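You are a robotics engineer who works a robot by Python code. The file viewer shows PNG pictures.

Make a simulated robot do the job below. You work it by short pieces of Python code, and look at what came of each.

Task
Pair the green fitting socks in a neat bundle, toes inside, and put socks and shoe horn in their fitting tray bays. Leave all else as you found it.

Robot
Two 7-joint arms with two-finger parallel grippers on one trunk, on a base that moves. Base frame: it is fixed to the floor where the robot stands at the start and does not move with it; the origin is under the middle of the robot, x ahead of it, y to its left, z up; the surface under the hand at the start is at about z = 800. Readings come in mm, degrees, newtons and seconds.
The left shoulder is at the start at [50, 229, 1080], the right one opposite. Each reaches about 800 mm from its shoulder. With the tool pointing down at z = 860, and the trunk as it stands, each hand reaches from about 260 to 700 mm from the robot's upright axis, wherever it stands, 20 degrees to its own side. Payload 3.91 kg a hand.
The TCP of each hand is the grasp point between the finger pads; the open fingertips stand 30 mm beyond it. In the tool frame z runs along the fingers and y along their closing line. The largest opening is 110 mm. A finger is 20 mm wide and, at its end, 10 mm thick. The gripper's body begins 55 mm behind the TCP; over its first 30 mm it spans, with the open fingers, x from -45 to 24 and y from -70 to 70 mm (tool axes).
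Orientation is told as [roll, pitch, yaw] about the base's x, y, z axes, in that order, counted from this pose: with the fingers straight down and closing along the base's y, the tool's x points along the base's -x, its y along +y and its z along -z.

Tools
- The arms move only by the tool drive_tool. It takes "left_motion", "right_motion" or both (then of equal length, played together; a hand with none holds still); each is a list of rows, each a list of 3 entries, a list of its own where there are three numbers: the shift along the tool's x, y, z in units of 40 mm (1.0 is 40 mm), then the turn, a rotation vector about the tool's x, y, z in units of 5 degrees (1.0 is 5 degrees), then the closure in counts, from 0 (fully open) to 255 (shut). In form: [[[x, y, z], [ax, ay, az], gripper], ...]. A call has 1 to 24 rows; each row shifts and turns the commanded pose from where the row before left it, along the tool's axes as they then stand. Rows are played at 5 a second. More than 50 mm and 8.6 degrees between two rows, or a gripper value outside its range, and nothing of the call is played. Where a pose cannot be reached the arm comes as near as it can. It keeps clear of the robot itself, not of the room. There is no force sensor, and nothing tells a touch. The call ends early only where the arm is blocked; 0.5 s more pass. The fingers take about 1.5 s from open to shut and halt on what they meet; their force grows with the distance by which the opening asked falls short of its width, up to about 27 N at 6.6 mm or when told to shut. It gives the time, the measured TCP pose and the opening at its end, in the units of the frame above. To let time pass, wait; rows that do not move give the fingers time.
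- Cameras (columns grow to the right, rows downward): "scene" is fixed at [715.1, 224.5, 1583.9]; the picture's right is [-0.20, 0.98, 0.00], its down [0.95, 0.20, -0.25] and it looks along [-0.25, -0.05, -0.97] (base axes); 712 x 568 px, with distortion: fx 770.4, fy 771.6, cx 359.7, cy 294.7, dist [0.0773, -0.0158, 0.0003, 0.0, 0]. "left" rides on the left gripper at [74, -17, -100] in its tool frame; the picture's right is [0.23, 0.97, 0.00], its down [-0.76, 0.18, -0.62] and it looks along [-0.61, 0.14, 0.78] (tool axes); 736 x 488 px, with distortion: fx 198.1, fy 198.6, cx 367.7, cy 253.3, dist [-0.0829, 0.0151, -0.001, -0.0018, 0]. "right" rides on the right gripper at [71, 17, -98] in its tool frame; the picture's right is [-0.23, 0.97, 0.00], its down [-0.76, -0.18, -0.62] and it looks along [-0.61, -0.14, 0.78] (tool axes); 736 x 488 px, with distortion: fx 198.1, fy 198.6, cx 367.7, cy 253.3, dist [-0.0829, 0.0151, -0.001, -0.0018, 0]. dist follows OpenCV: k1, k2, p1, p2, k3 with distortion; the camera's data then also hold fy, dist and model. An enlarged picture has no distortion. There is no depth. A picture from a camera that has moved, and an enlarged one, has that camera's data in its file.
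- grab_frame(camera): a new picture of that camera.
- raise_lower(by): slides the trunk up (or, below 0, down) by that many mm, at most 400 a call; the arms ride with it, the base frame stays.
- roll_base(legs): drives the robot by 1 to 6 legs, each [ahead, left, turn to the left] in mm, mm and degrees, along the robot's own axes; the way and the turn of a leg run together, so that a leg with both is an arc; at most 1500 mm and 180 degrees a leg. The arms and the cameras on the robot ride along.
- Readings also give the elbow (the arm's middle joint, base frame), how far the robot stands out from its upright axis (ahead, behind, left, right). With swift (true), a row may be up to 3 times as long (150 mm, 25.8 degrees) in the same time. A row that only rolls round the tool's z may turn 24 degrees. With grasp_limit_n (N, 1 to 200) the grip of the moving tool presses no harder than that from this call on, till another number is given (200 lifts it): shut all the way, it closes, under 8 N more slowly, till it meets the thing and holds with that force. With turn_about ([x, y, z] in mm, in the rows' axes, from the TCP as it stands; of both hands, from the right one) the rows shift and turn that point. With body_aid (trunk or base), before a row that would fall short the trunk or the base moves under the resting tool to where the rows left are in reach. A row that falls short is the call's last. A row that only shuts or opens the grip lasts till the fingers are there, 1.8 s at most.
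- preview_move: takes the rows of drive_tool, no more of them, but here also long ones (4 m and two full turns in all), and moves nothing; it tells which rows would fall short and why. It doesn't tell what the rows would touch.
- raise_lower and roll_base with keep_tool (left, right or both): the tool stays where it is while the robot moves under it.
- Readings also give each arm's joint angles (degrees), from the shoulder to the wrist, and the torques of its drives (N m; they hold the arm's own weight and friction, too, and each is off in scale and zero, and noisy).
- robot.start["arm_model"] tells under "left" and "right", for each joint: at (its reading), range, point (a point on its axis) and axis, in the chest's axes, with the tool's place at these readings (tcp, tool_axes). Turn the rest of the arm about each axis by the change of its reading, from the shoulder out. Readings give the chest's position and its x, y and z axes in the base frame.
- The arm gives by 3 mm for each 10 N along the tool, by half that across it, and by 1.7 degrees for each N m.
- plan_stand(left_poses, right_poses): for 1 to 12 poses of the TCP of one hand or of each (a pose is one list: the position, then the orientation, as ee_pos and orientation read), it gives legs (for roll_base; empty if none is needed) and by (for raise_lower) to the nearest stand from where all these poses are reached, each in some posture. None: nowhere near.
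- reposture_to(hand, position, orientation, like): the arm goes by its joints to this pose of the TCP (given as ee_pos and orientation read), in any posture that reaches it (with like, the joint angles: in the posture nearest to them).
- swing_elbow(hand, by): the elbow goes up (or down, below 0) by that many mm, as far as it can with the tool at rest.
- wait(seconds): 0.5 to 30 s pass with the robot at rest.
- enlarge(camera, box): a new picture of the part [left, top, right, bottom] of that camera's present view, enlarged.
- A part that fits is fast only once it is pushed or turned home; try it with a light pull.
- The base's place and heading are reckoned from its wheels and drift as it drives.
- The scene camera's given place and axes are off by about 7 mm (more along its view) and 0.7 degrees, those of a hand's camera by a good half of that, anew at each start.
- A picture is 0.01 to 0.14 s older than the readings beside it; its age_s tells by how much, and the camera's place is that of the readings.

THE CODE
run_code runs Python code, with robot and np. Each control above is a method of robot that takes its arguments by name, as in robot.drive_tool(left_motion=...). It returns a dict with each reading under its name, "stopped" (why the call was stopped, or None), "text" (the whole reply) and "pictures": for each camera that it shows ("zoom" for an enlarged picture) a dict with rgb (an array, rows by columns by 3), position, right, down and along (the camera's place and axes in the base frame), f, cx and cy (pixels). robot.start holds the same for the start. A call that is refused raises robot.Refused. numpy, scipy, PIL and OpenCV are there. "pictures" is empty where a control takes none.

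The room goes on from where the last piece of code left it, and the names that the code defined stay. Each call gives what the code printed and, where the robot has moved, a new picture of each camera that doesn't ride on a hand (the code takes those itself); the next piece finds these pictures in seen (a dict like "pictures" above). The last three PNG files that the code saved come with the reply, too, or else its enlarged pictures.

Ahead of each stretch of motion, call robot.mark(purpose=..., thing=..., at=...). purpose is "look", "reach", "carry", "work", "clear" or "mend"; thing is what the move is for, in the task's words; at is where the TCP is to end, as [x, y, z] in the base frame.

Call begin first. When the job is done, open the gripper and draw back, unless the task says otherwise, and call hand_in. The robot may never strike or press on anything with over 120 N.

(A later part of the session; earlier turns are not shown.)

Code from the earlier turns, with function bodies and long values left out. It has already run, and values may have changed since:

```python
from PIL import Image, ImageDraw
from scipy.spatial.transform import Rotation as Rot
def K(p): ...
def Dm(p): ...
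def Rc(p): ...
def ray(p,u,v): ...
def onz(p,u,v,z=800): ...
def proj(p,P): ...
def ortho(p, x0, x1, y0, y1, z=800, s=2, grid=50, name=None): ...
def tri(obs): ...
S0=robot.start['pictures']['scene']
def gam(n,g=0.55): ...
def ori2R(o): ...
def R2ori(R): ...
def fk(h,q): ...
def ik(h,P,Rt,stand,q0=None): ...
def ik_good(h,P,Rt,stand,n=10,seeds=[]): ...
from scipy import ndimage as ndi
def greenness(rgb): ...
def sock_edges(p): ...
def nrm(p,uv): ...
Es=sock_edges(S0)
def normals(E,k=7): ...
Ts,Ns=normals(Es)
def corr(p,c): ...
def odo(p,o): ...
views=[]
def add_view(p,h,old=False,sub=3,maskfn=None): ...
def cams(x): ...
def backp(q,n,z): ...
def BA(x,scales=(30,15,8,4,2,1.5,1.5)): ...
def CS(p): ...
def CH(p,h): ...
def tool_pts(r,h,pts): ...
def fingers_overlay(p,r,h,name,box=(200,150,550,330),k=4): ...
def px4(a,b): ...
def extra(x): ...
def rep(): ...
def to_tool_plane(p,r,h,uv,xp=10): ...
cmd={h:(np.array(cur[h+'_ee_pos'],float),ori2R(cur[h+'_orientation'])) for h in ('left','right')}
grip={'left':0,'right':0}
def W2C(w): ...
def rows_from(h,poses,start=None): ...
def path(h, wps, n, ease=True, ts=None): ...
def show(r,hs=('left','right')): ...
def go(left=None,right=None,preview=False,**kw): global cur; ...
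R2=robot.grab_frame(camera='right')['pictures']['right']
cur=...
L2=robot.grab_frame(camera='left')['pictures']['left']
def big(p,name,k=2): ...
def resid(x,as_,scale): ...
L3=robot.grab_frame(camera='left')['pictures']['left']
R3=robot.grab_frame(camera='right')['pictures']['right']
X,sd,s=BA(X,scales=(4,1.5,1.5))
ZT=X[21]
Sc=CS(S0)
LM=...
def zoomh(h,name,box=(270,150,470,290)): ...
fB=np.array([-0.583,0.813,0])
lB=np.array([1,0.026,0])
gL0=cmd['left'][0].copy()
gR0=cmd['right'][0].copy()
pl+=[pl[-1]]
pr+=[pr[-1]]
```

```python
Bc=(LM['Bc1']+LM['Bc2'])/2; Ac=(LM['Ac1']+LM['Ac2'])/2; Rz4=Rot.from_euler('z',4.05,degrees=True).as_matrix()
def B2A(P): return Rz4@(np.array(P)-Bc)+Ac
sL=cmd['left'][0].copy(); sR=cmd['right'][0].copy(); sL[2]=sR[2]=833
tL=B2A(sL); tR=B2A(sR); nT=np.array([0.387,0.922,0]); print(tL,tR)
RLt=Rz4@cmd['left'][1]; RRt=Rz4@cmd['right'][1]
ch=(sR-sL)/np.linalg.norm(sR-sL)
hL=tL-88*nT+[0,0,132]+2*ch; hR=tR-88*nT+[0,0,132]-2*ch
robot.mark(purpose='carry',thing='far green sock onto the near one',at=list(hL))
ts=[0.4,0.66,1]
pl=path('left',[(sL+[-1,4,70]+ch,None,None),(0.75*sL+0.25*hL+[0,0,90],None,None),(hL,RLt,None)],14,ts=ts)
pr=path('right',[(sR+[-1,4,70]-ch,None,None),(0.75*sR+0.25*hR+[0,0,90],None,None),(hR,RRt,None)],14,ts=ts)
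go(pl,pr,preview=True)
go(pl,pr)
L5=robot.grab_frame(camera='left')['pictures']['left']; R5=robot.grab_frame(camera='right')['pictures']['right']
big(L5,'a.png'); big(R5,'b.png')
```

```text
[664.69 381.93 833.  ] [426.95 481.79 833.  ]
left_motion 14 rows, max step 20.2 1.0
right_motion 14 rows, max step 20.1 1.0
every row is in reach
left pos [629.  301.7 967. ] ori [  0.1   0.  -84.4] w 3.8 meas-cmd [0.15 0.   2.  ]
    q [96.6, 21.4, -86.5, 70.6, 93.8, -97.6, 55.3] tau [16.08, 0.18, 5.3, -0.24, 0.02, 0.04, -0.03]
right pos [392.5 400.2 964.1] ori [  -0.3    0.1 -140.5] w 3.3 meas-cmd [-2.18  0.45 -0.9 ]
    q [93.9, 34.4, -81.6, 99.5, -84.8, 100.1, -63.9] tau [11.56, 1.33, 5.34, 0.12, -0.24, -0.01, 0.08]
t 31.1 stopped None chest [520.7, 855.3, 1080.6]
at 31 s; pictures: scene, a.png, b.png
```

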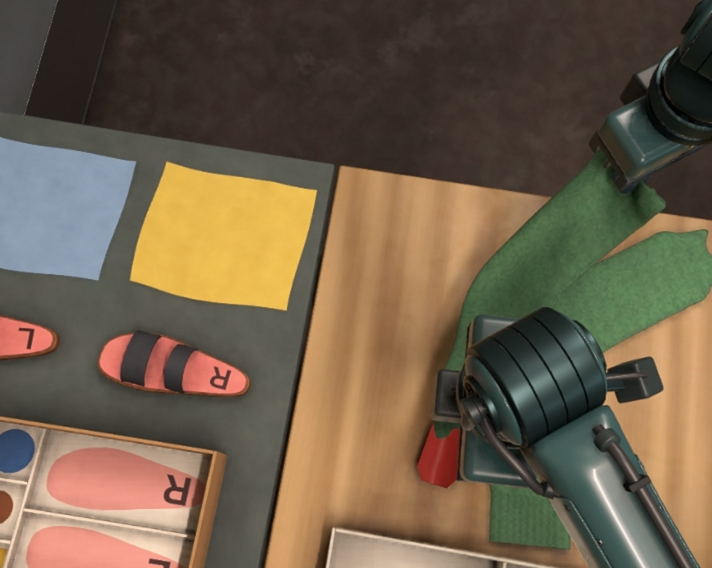

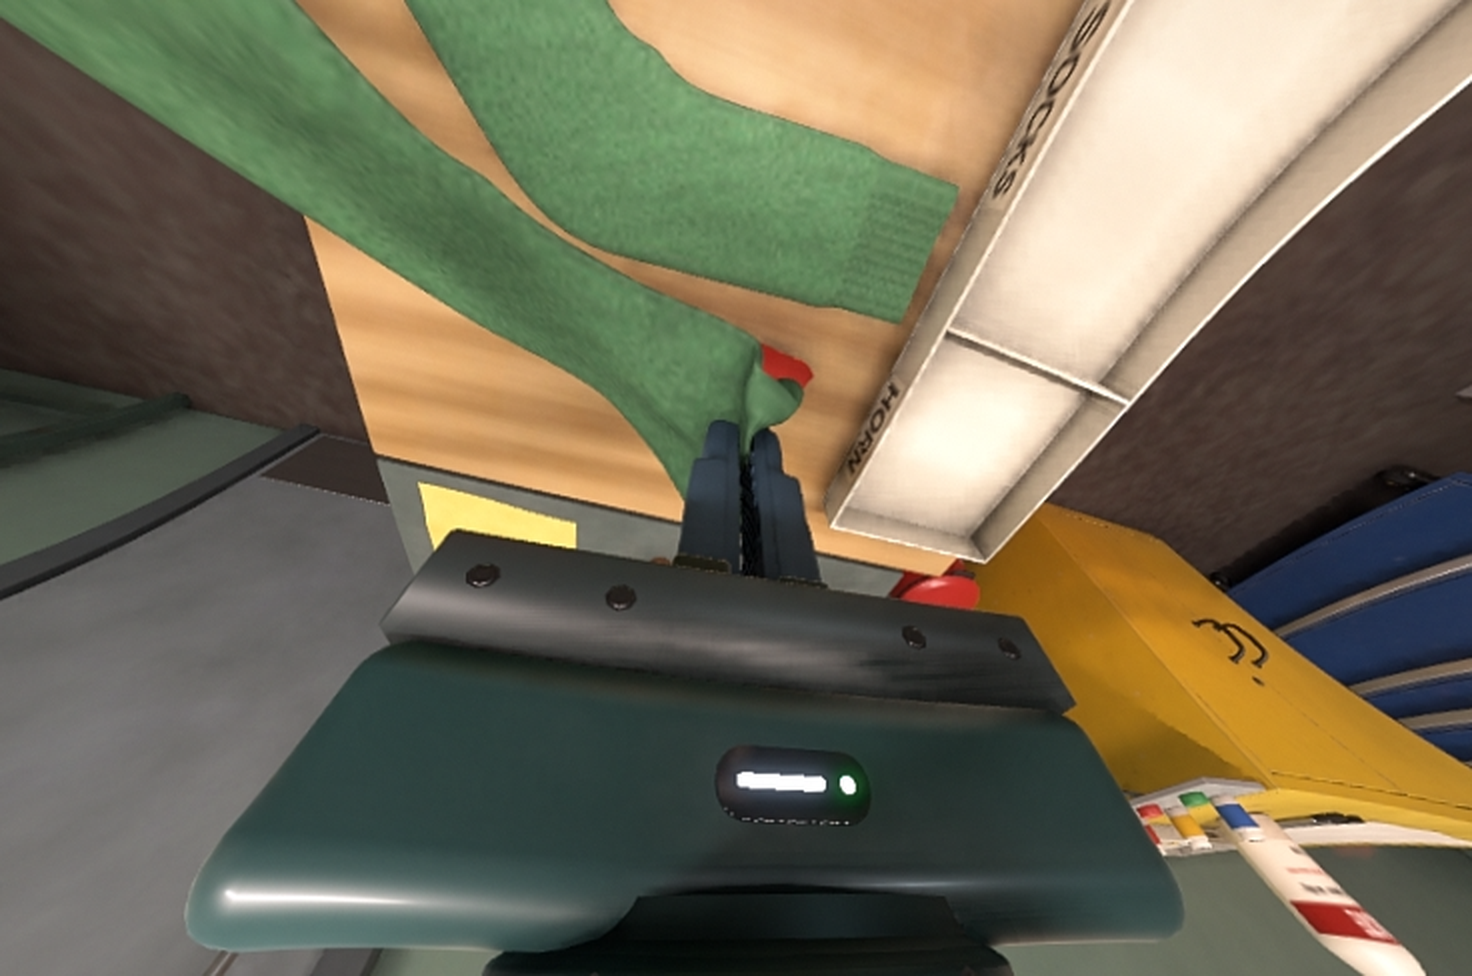

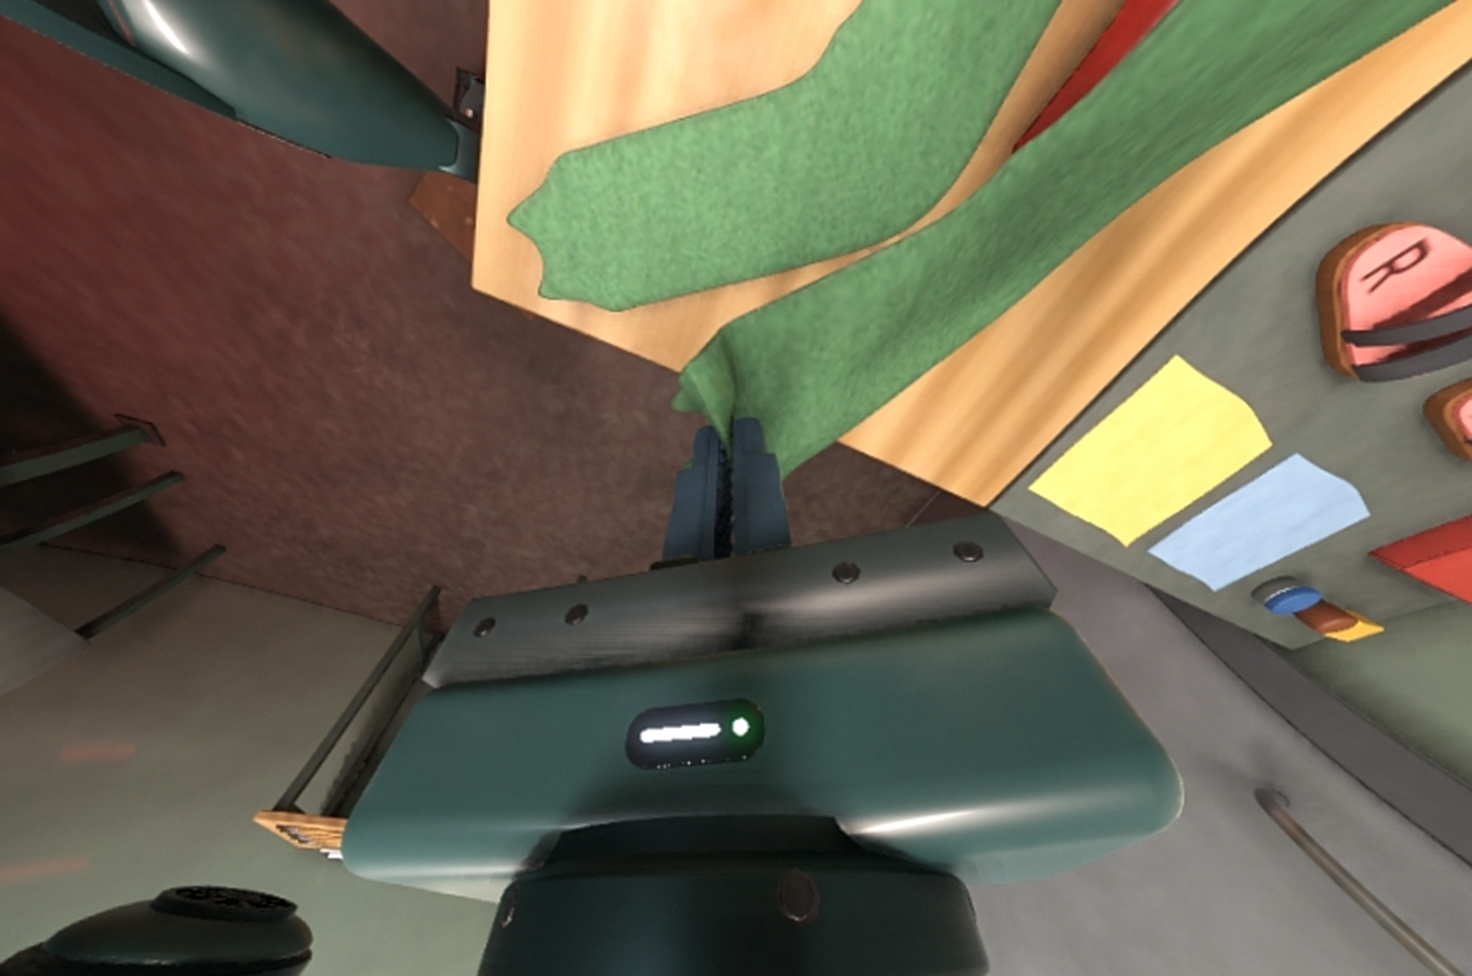

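```python
S5=seen['scene']
def green_edges(p):
    a=p['rgb'].astype(np.float32); br=a.sum(2)/3
    g=((a[...,1]-a[...,0])>0.10*br)&((a[...,1]-a[...,2])>0.16*br)&(br>25)
    g=ndi.binary_opening(g,iterations=1); return g
def sdf(g): return ndi.distance_transform_edt(~g)-ndi.distance_transform_edt(g)
gs=green_edges(S5); Sc5=CS(S5)
DL=sdf(green_edges(L5)); DR=sdf(green_edges(R5)); Lc=CH(L5,'left'); Rcc=CH(R5,'right')
for v in range(170,372,15):
    us=np.nonzero(gs[v,420:620])[0]
    if not len(us): continue
    u=420+us[0]-0.5; zs=np.arange(805,950,1.); P=np.array([onz(Sc5,u,v,z) for z in zs]); o=[]
    for D,c in ((DL,Lc),(DR,Rcc)):
        uv=proj(c,P); d=ndi.map_coordinates(D,[uv[:,1],uv[:,0]],order=1,cval=np.nan)
        k=[i for i in range(len(zs)-1) if d[i]<0<=d[i+1]]
        o.append([np.round(P[i]) for i in k][-1:] )
    print((u,v),o)
# outer edge of the near sock, in (along chord, along n) from the hands' target line
gA=green_edges(S0); 
for v in range(270,400,15):
    us=np.nonzero(gA[v,480:640])[0]
    seg=np.split(us,np.nonzero(np.diff(us)>1)[0]+1)[-1]
    P=onz(Sc,480+seg[0]-.5,v,800); print(np.round(P),round((P-tL)@nT,1))
```

```text
(np.float64(581.5), 170) [[], [array([381., 362., 913.])]]
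(np.float64(565.5), 185) [[], [array([395., 351., 905.])]]
(np.float64(549.5), 200) [[array([408., 341., 894.])], [array([408., 341., 894.])]]
(np.float64(533.5), 215) [[array([422., 329., 885.])], [array([422., 329., 885.])]]
(np.float64(518.5), 230) [[array([436., 319., 875.])], [array([436., 319., 876.])]]
(np.float64(503.5), 245) [[array([450., 309., 866.])], [array([451., 308., 867.])]]
(np.float64(488.5), 260) [[array([465., 298., 856.])], [array([465., 298., 857.])]]
(np.float64(477.5), 275) [[array([481., 290., 853.])], [array([482., 290., 855.])]]
(np.float64(468.5), 290) [[array([497., 284., 851.])], [array([498., 284., 853.])]]
(np.float64(463.5), 305) [[array([514., 282., 855.])], [array([514., 282., 855.])]]
(np.float64(459.5), 320) [[array([531., 280., 858.])], [array([531., 280., 860.])]]
(np.float64(456.5), 335) [[array([547., 279., 864.])], [array([548., 279., 866.])]]
(np.float64(452.5), 350) [[array([564., 277., 873.])], [array([564., 277., 874.])]]
(np.float64(446.5), 365) [[array([581., 273., 885.])], [array([582., 273., 887.])]]
[436. 404. 800.] -68.1
[458. 378. 800.] -83.8
[480. 356. 800.] -96.0
[499. 340. 800.] -103.0
[517. 332. 800.] -103.2
[534. 329. 800.] -99.2
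[550. 329. 800.] -93.5
[565. 330. 800.] -86.3
[581. 331. 800.] -79.1
at 31 s; pictures: none, as the robot has not moved
```

```python
robot.mark(purpose='carry',thing='far green sock onto the near one',at=list(tL+[0,0,4]))
chT=(tR-tL)/np.linalg.norm(tR-tL)
prof=[(-50,115,2),(-39,84,2),(-22,58,1.5),(-9,33,1),(0,5,0)]
pl=path('left',[(tL+n*nT+[0,0,z]+c*chT,None,None) for n,z,c in prof],16)
pr=path('right',[(tR+n*nT+[0,0,z]-c*chT,None,None) for n,z,c in prof],16)
go(pl,pr)
L6=robot.grab_frame(camera='left')['pictures']['left']; R6=robot.grab_frame(camera='right')['pictures']['right']
PA=backp(Sc,nrm(S0,Es),800); PA=PA[PA[:,1]>PA[:,1]*0+0]
# outline of the near sock as it lay at the start
lab,_=ndi.label(green_edges(S0)); idA=lab[450,540]; mA=ndi.binary_dilation(lab==idA,iterations=2)
OA=PA[mA[np.clip(np.round(Es[:,1]).astype(int),0,567),np.clip(np.round(Es[:,0]).astype(int),0,711)]]
def ortho2(p,x0,x1,y0,y1,name,z=801,s=3,grid=25,outline=True):
    I=ortho(p,x0,x1,y0,y1,z=z,s=s,grid=grid); d=ImageDraw.Draw(I)
    if outline:
        for P in OA[::4]: d.point(((y1-P[1])*s,(x1-P[0])*s),fill=(255,0,255))
    I.save(name)
ortho2(CH(L6,'left'),350,750,270,570,'a.png'); ortho2(CH(R6,'right'),350,750,270,570,'b.png'); ortho2(CS(seen['scene']),350,750,270,570,'c.png') if False else None
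```

```text
left pos [665.  381.2 837.8] ori [  0.1   0.  -84.5] w 3.8 meas-cmd [ 0.31 -0.73 -0.2 ]
    q [84.2, 36.4, -91.6, 97.2, 84.7, -85.6, 66.7] tau [14.19, 0.56, 5.76, 0.65, -0.04, 0.01, -0.02]
right pos [425.9 482.3 837.7] ori [  -0.3    0.  -140.5] w 3.3 meas-cmd [-1.05  0.51 -0.3 ]
    q [80.7, 34.5, -90.0, 116.7, -99.0, 88.9, -47.4] tau [10.47, 1.38, 5.21, 1.62, -0.14, 0.0, 0.1]
t 34.7 stopped None chest [520.8, 855.0, 1081.1]
at 35 s; pictures: scene, a.png, b.png
```

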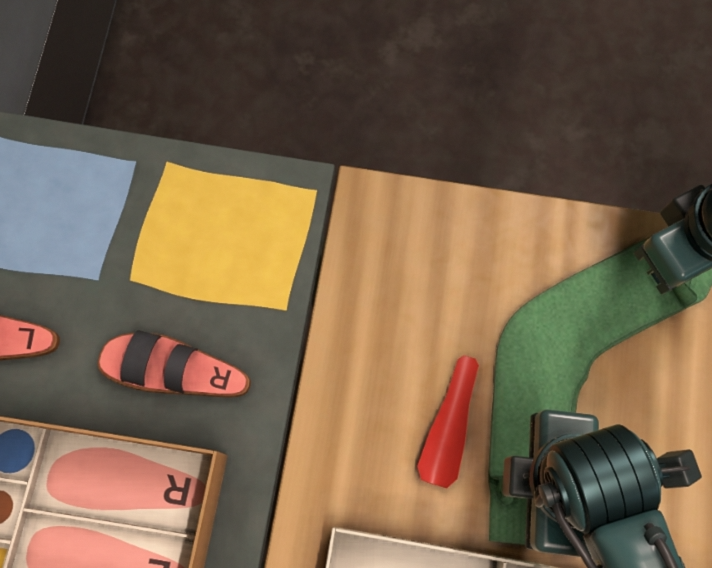

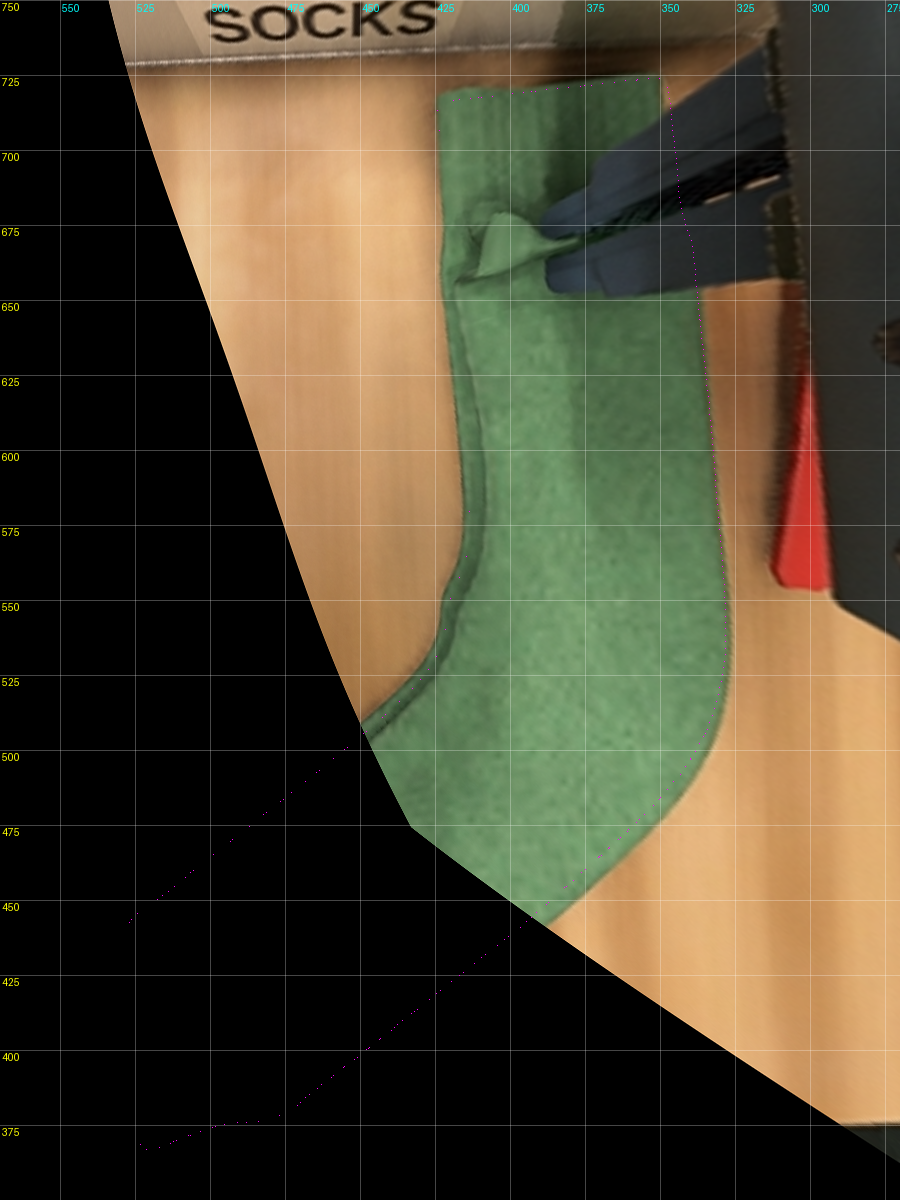

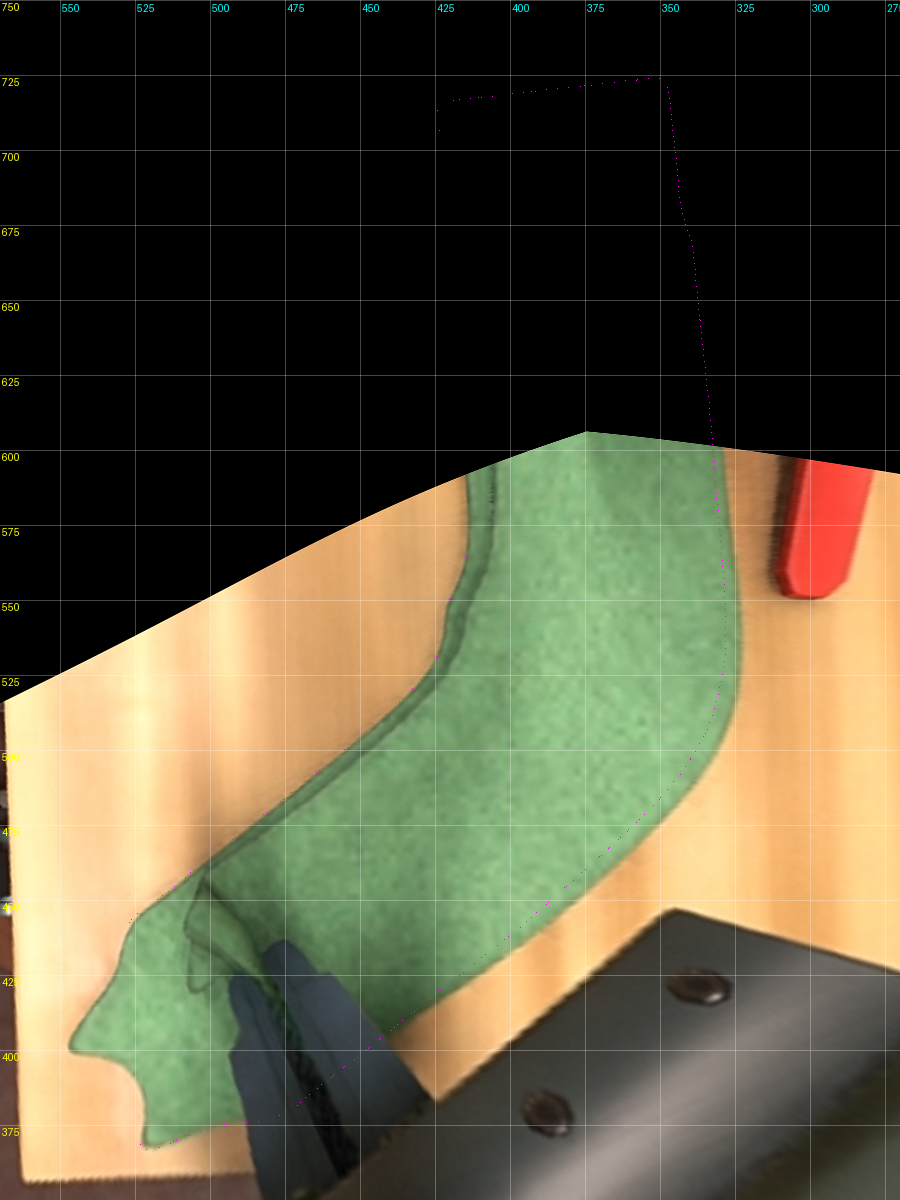

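```python
fA=Rz4@fB; lA=Rz4@lB
robot.mark(purpose='clear',thing='upper green sock',at=list(tL+23*lA))
def zz(P,z): P=np.array(P,float); P[2]=z; return P
pl=path('left',[(zz(tL,832.5),None,255),(zz(tL+22*lA,832.5),None,W2C(48))],8,ease=False,ts=[0.25,1])
pr=path('right',[(zz(tR,832.5),None,255),(zz(tR+22*fA,832.5),None,W2C(48))],8,ease=False,ts=[0.25,1])
go(pl,pr)
zoomh('left','a.png'); zoomh('right','b.png')
```

```text
left pos [686.3 383.8 833.2] ori [ -0.4  -0.2 -84.5] w 48.3 meas-cmd [-0.29 -0.25  0.7 ]
    q [83.4, 40.0, -91.5, 98.6, 84.1, -84.7, 64.6] tau [11.41, 1.87, 4.21, 0.13, -0.29, -0.35, -0.04]
right pos [414.4 499.2 833.2] ori [   0.3   -0.2 -140.4] w 48.0 meas-cmd [1.51 0.48 0.7 ]
    q [79.9, 37.8, -90.5, 121.5, -100.7, 88.3, -46.0] tau [7.5, 2.78, 2.68, 2.0, 0.12, 0.4, 0.12]
t 41.5 stopped None chest [522.0, 854.6, 1080.8]
at 42 s; pictures: scene, a.png, b.png
```

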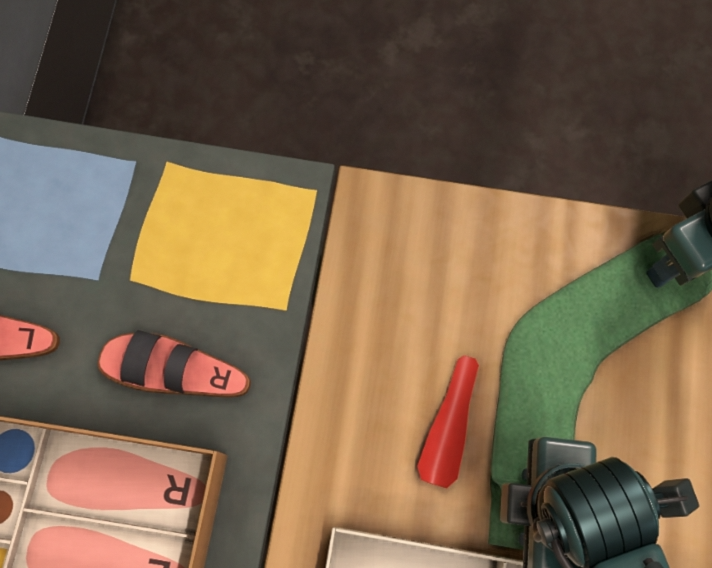

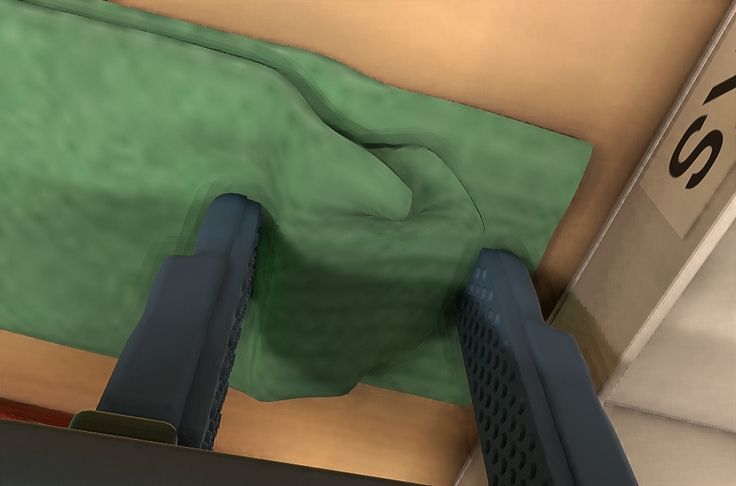

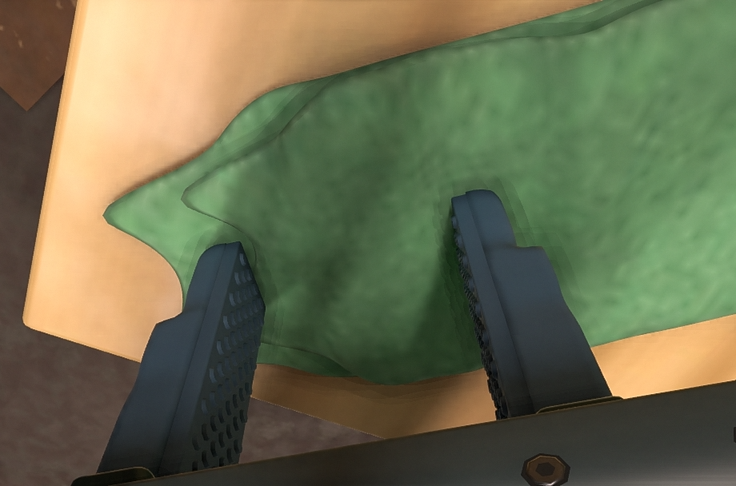

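```python
def lean(R,d,ang):
    # lean the wrist toward horizontal direction d by ang degrees
    d=np.array(d,float); ax=np.cross([0,0,1.],d); ax/=np.linalg.norm(ax); return Rot.from_rotvec(ax*np.radians(ang)).as_matrix()@R
def tcp_of_tip(T,R): return np.array(T,float)-30*R[:,2]
def tip(h): return cmd[h][0]+30*cmd[h][1][:,2]
RR0=cmd['right'][1].copy(); RL0=cmd['left'][1].copy(); T=tip('right'); print(T)
robot.mark(purpose='reach',thing='both toes of the green socks',at=list(zz(cmd['right'][0]-21*fA,831)))
Rt=lean(RR0,fA,1.5)
pr=path('right',[(tcp_of_tip(zz(T,800.5),Rt),Rt,None),(tcp_of_tip(zz(T-21*fA,800.5),RR0),RR0,255),(tcp_of_tip(zz(T-21*fA,800.5),RR0),RR0,255)],10,ease=False,ts=[0.2,0.9,1])
pl=path('left',[(cmd['left'][0]+[0,0,55],None,None),([815,420,935],None,None)],10)
go(pl,pr)
zoomh('right','a.png'); L7=robot.grab_frame(camera='left')['pictures']['left']; big(L7,'b.png')
ortho2(CS(seen['scene']),350,750,270,570,'c.png')
```

```text
[412.89 498.72 802.5 ]
left pos [815.5 421.1 937.3] ori [  0.    0.  -84.3] w 48.0 meas-cmd [0.5 1.1 2.3]
    q [92.6, 62.4, -84.5, 107.7, 93.5, -96.9, 51.2] tau [11.61, -0.18, 5.66, -0.05, -0.1, -0.11, 0.04]
right pos [425.7 484.9 833.9] ori [   0.     0.  -140.3] w 7.2 meas-cmd [-0.61  2.34  3.4 ]
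    q [80.2, 34.6, -90.1, 116.9, -99.7, 88.7, -47.4] tau [8.51, 1.52, 3.41, 1.09, -0.41, -0.31, 0.07]
t 44.4 stopped None chest [520.6, 855.5, 1080.7]
at 44 s; pictures: scene, a.png, b.png, c.png
```

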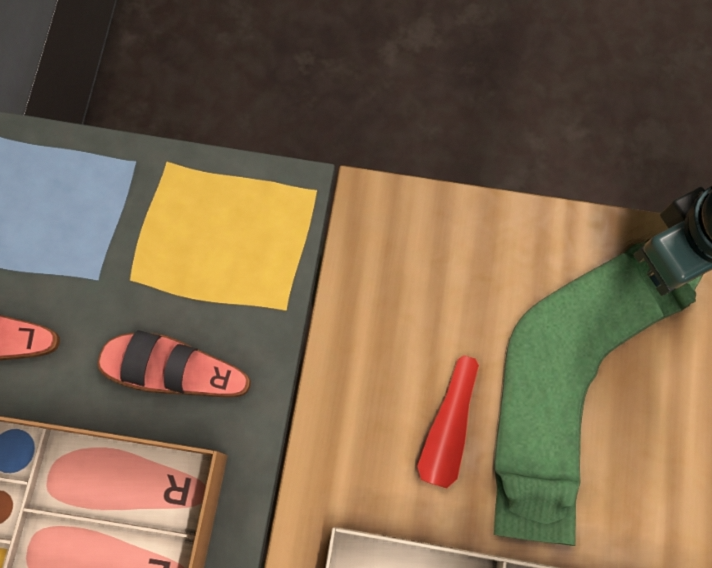

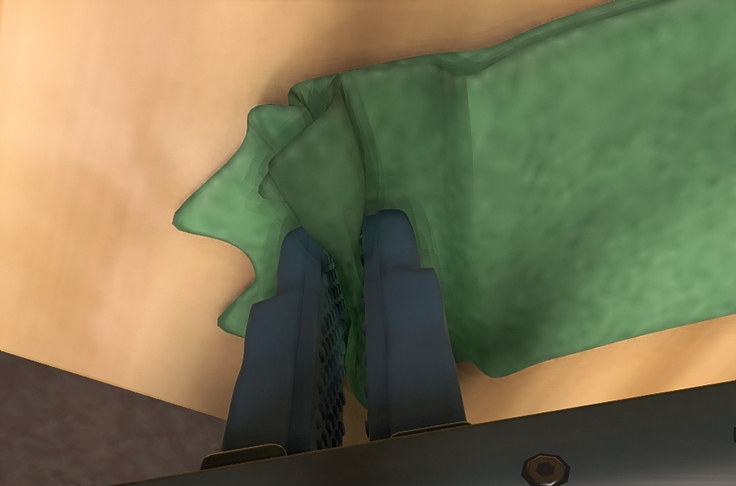

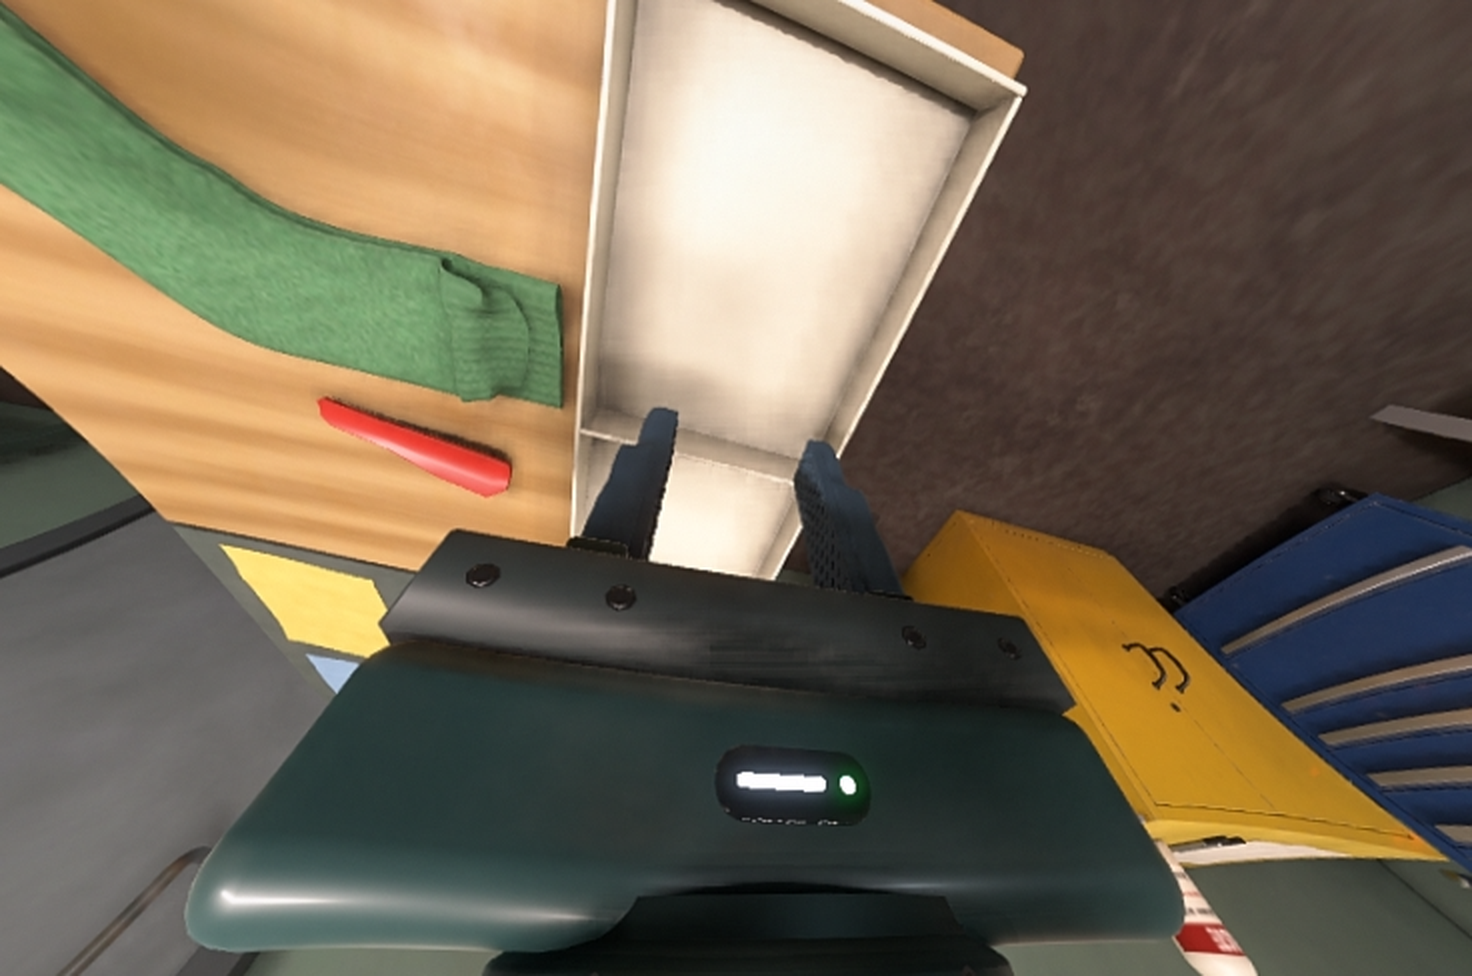

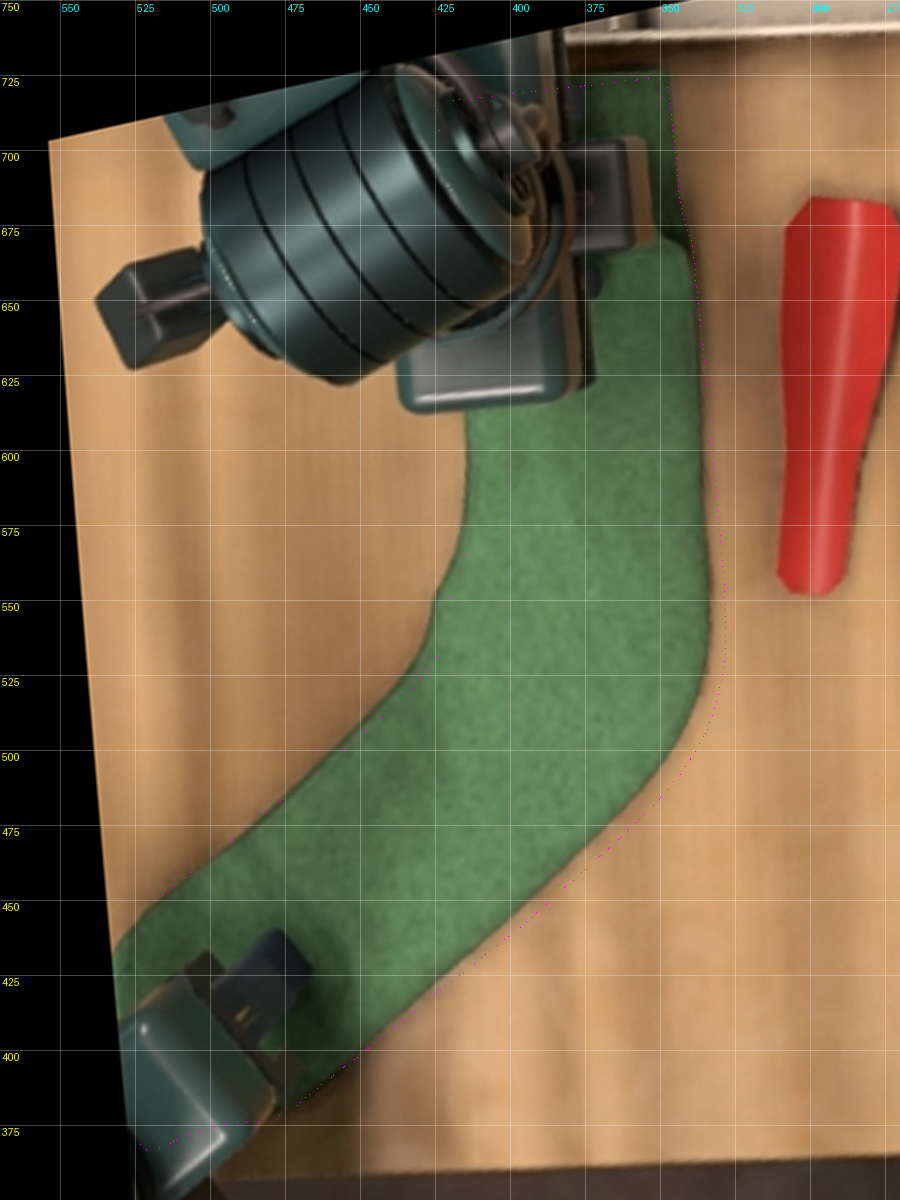

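```python
T0_=zz(tip('right'),803); print(T0_)
def fold_wps(T0,d,prof,R0):
    out=[]
    for s_,z,a in prof:
        R=lean(R0,d,a) if abs(a)>1e-6 else R0
        out.append((tcp_of_tip(T0+s_*np.array(d)+[0,0,z],R),R,None))
    return out
wps=fold_wps(T0_,-fA,[(10,20,3),(34,41,14),(62,42,28),(84,24,38)],RR0)
robot.mark(purpose='work',thing='fold the toes of the green socks in',at=list(wps[-1][0]))
pr=path('right',wps,14)
go(None,pr,preview=True)
go(None,pr)
zoomh('right','a.png',box=(220,110,520,320)); z=zoomh('left','b.png',box=(0,0,240,200))
z=robot.enlarge(camera='scene',box=[480,380,620,560])['pictures']['zoom']; Image.fromarray(z['rgb']).save('c.png')
```

```text
[426.31 482.56 803.  ]
right_motion 14 rows, max step 14.1 3.2
every row is in reach
right pos [491.9 404.8 850.4] ori [ -37.9   -0.1 -140.2] w 7.1 meas-cmd [ 0.12  1.12 -0.24]
    q [90.1, -5.5, -109.6, 51.2, -67.5, 111.6, -74.2] tau [14.25, 1.92, 3.81, -0.07, -0.09, 0.53, 0.11]
t 47.6 stopped None chest [521.0, 855.7, 1080.4]
at 48 s; pictures: scene, a.png, b.png, c.png
```

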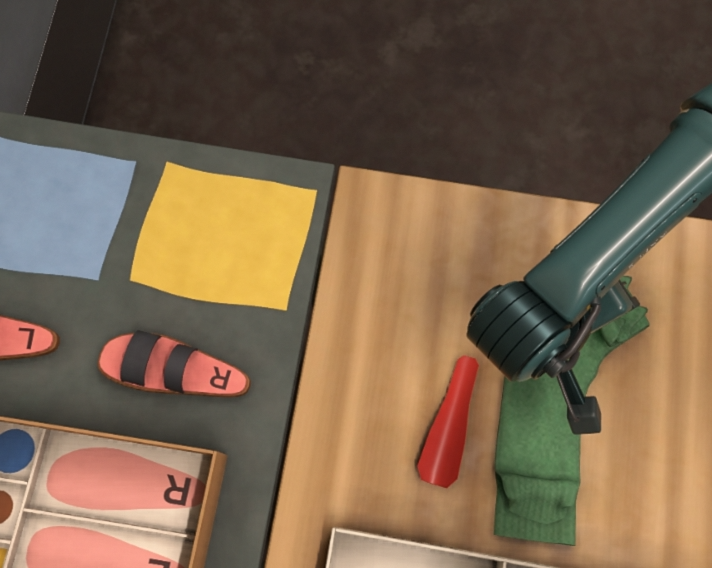

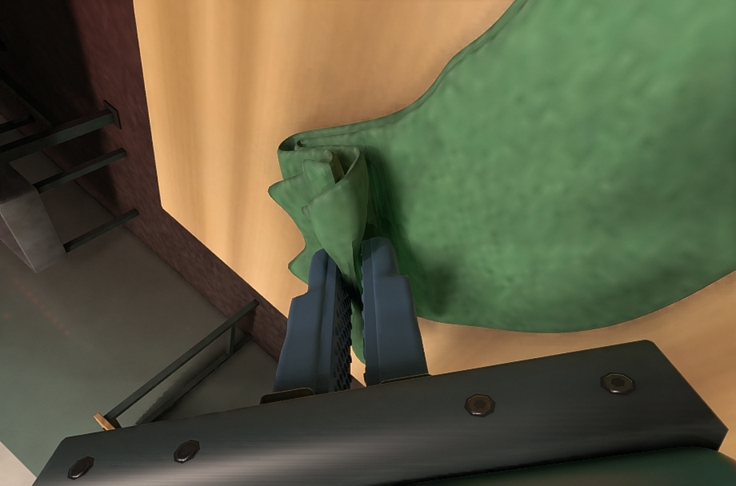

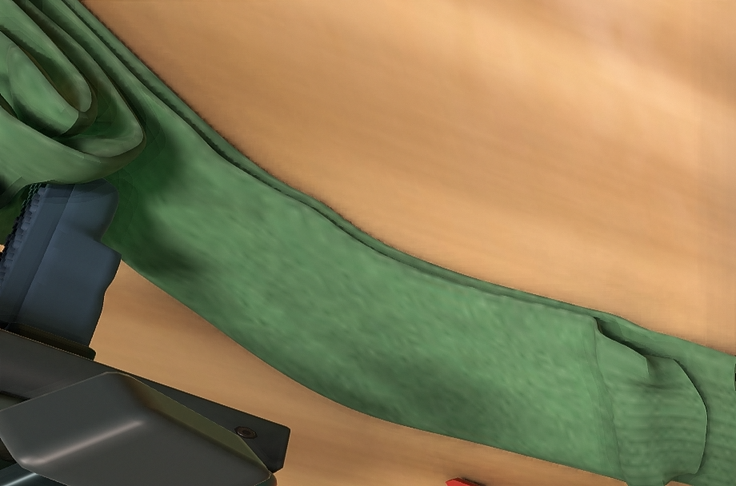

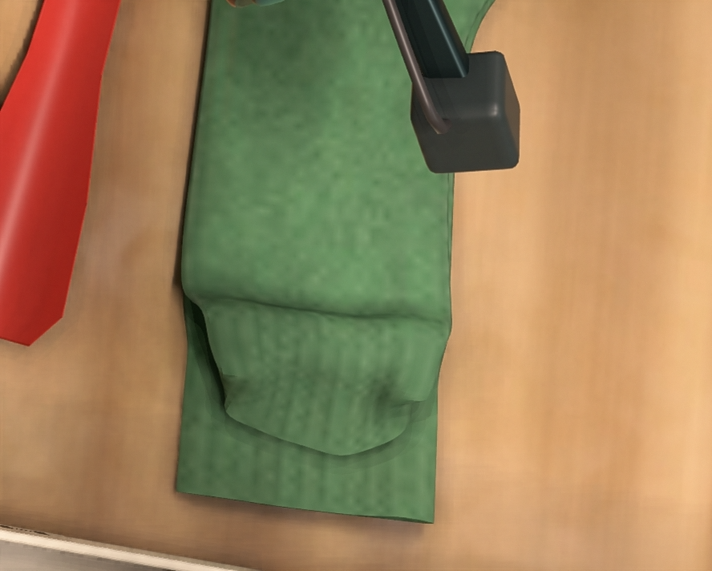

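```python
S8=seen['scene']; R8=robot.grab_frame(camera='right')['pictures']['right']; L8=robot.grab_frame(camera='left')['pictures']['left']
ortho2(CH(R8,'right'),390,590,310,510,'a.png',z=804,s=5)
z=robot.enlarge(camera='scene',box=[570,250,700,380])['pictures']['zoom']; Image.fromarray(z['rgb']).save('b.png')
ortho2(CS(S8),390,750,290,530,'c.png',z=804,s=3)
```

```text
at 48 s; pictures: a.png, b.png, c.png
```

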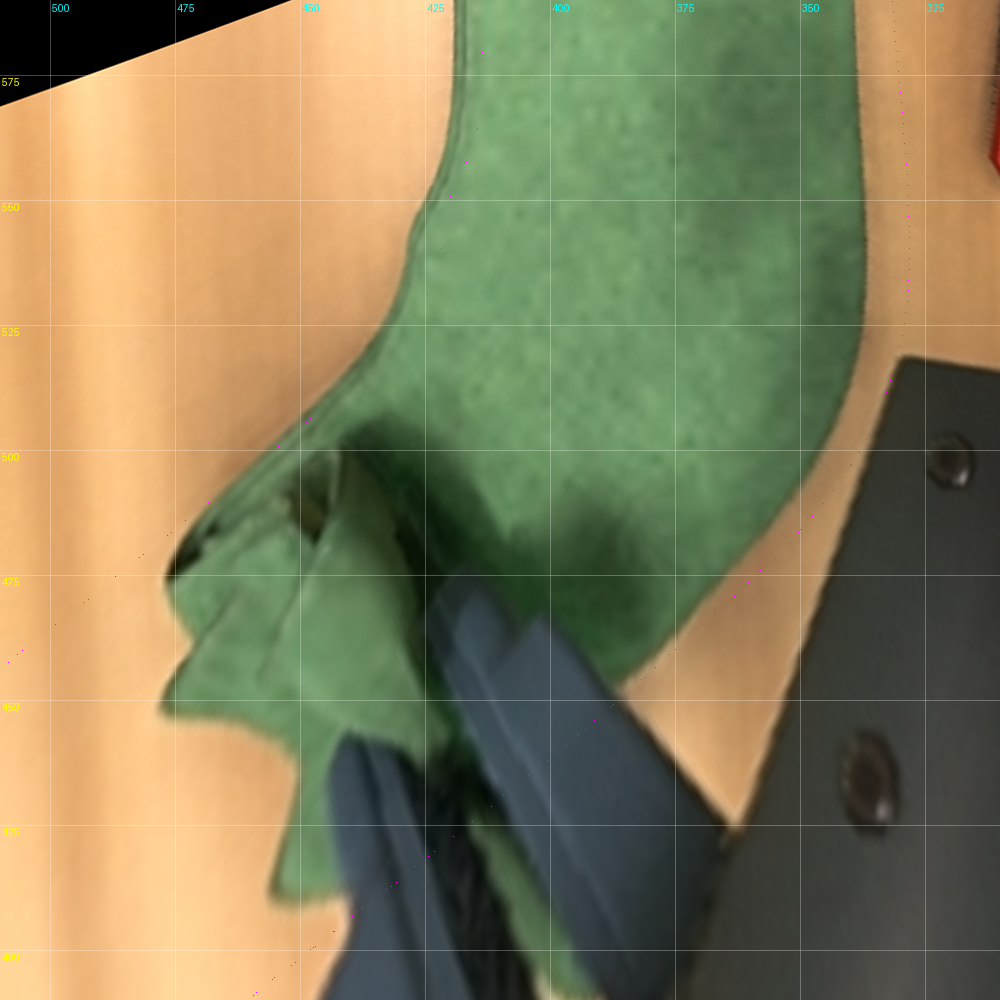

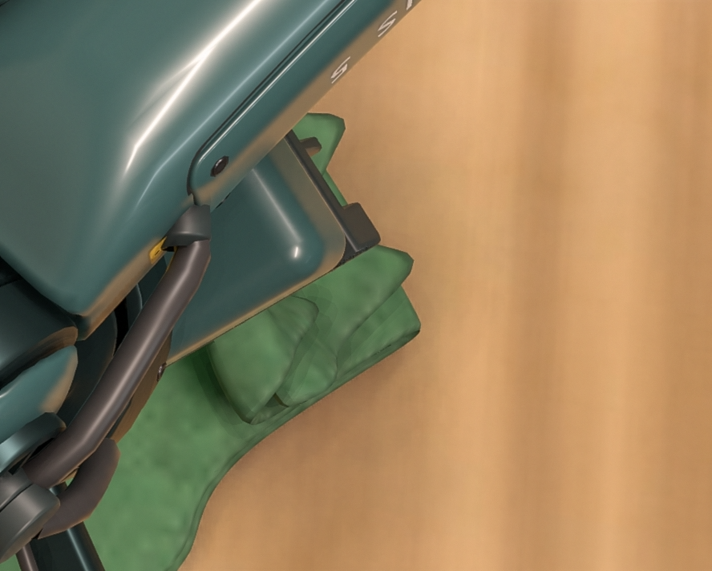

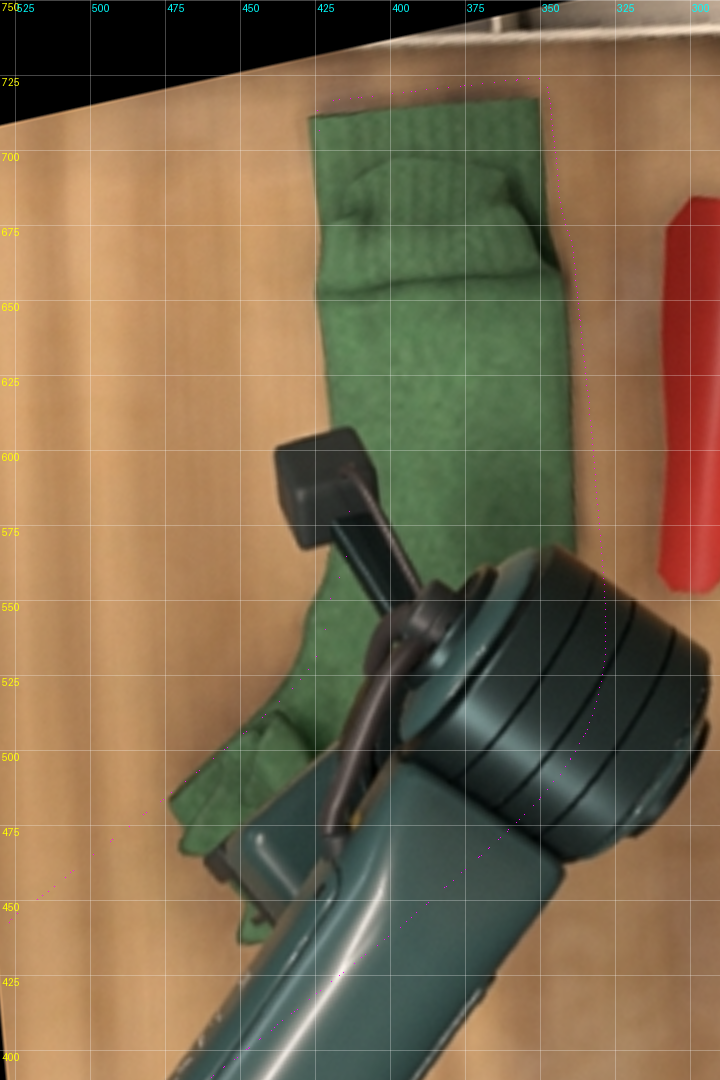

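```python
R_=cmd['right'][1]; T=tip('right')
T1=T-4*fA+[0,0,-4]
Tpre=np.array([526,375,0])+92*fA+[0,0,862]
robot.mark(purpose='clear',thing='toes of the green socks',at=list(tcp_of_tip(Tpre,RR0)))
pr=path('right',[(tcp_of_tip(T1,R_),R_,W2C(28))],3,ease=False)
c0=cmd['right']; g0=grip['right']; cmd['right']=(pr[-1][0],pr[-1][1]); grip['right']=pr[-1][2]
R2_=lean(RR0,-fA,28)
pr+=path('right',[(tcp_of_tip(T1-32*R_[:,2],R2_),R2_,W2C(36)),(tcp_of_tip(Tpre,RR0),RR0,W2C(48))],10)
cmd['right']=c0; grip['right']=g0
go(None,pr,preview=True); go(None,pr)
R9=robot.grab_frame(camera='right')['pictures']['right']; S9=robot.grab_frame(camera='scene')['pictures']['scene']
zoomh('right','a.png',box=(240,70,540,280)); zoomh('left','b.png',box=(0,0,200,160))
ortho2(CH(R9,'right'),390,590,310,510,'c.png',z=806,s=5)
```

```text
right_motion 13 rows, max step 16.3 4.5
every row is in reach
right pos [468.2 446.2 890.7] ori [   0.2   -0.1 -140. ] w 47.1 meas-cmd [ 0.98  0.38 -1.3 ]
    q [103.8, 24.0, -105.5, 106.2, -80.6, 77.2, -50.7] tau [11.24, 1.36, 5.33, -0.45, -0.05, 0.13, 0.04]
t 51.0 stopped None chest [521.0, 855.6, 1080.2]
at 51 s; pictures: scene, a.png, b.png, c.png
```

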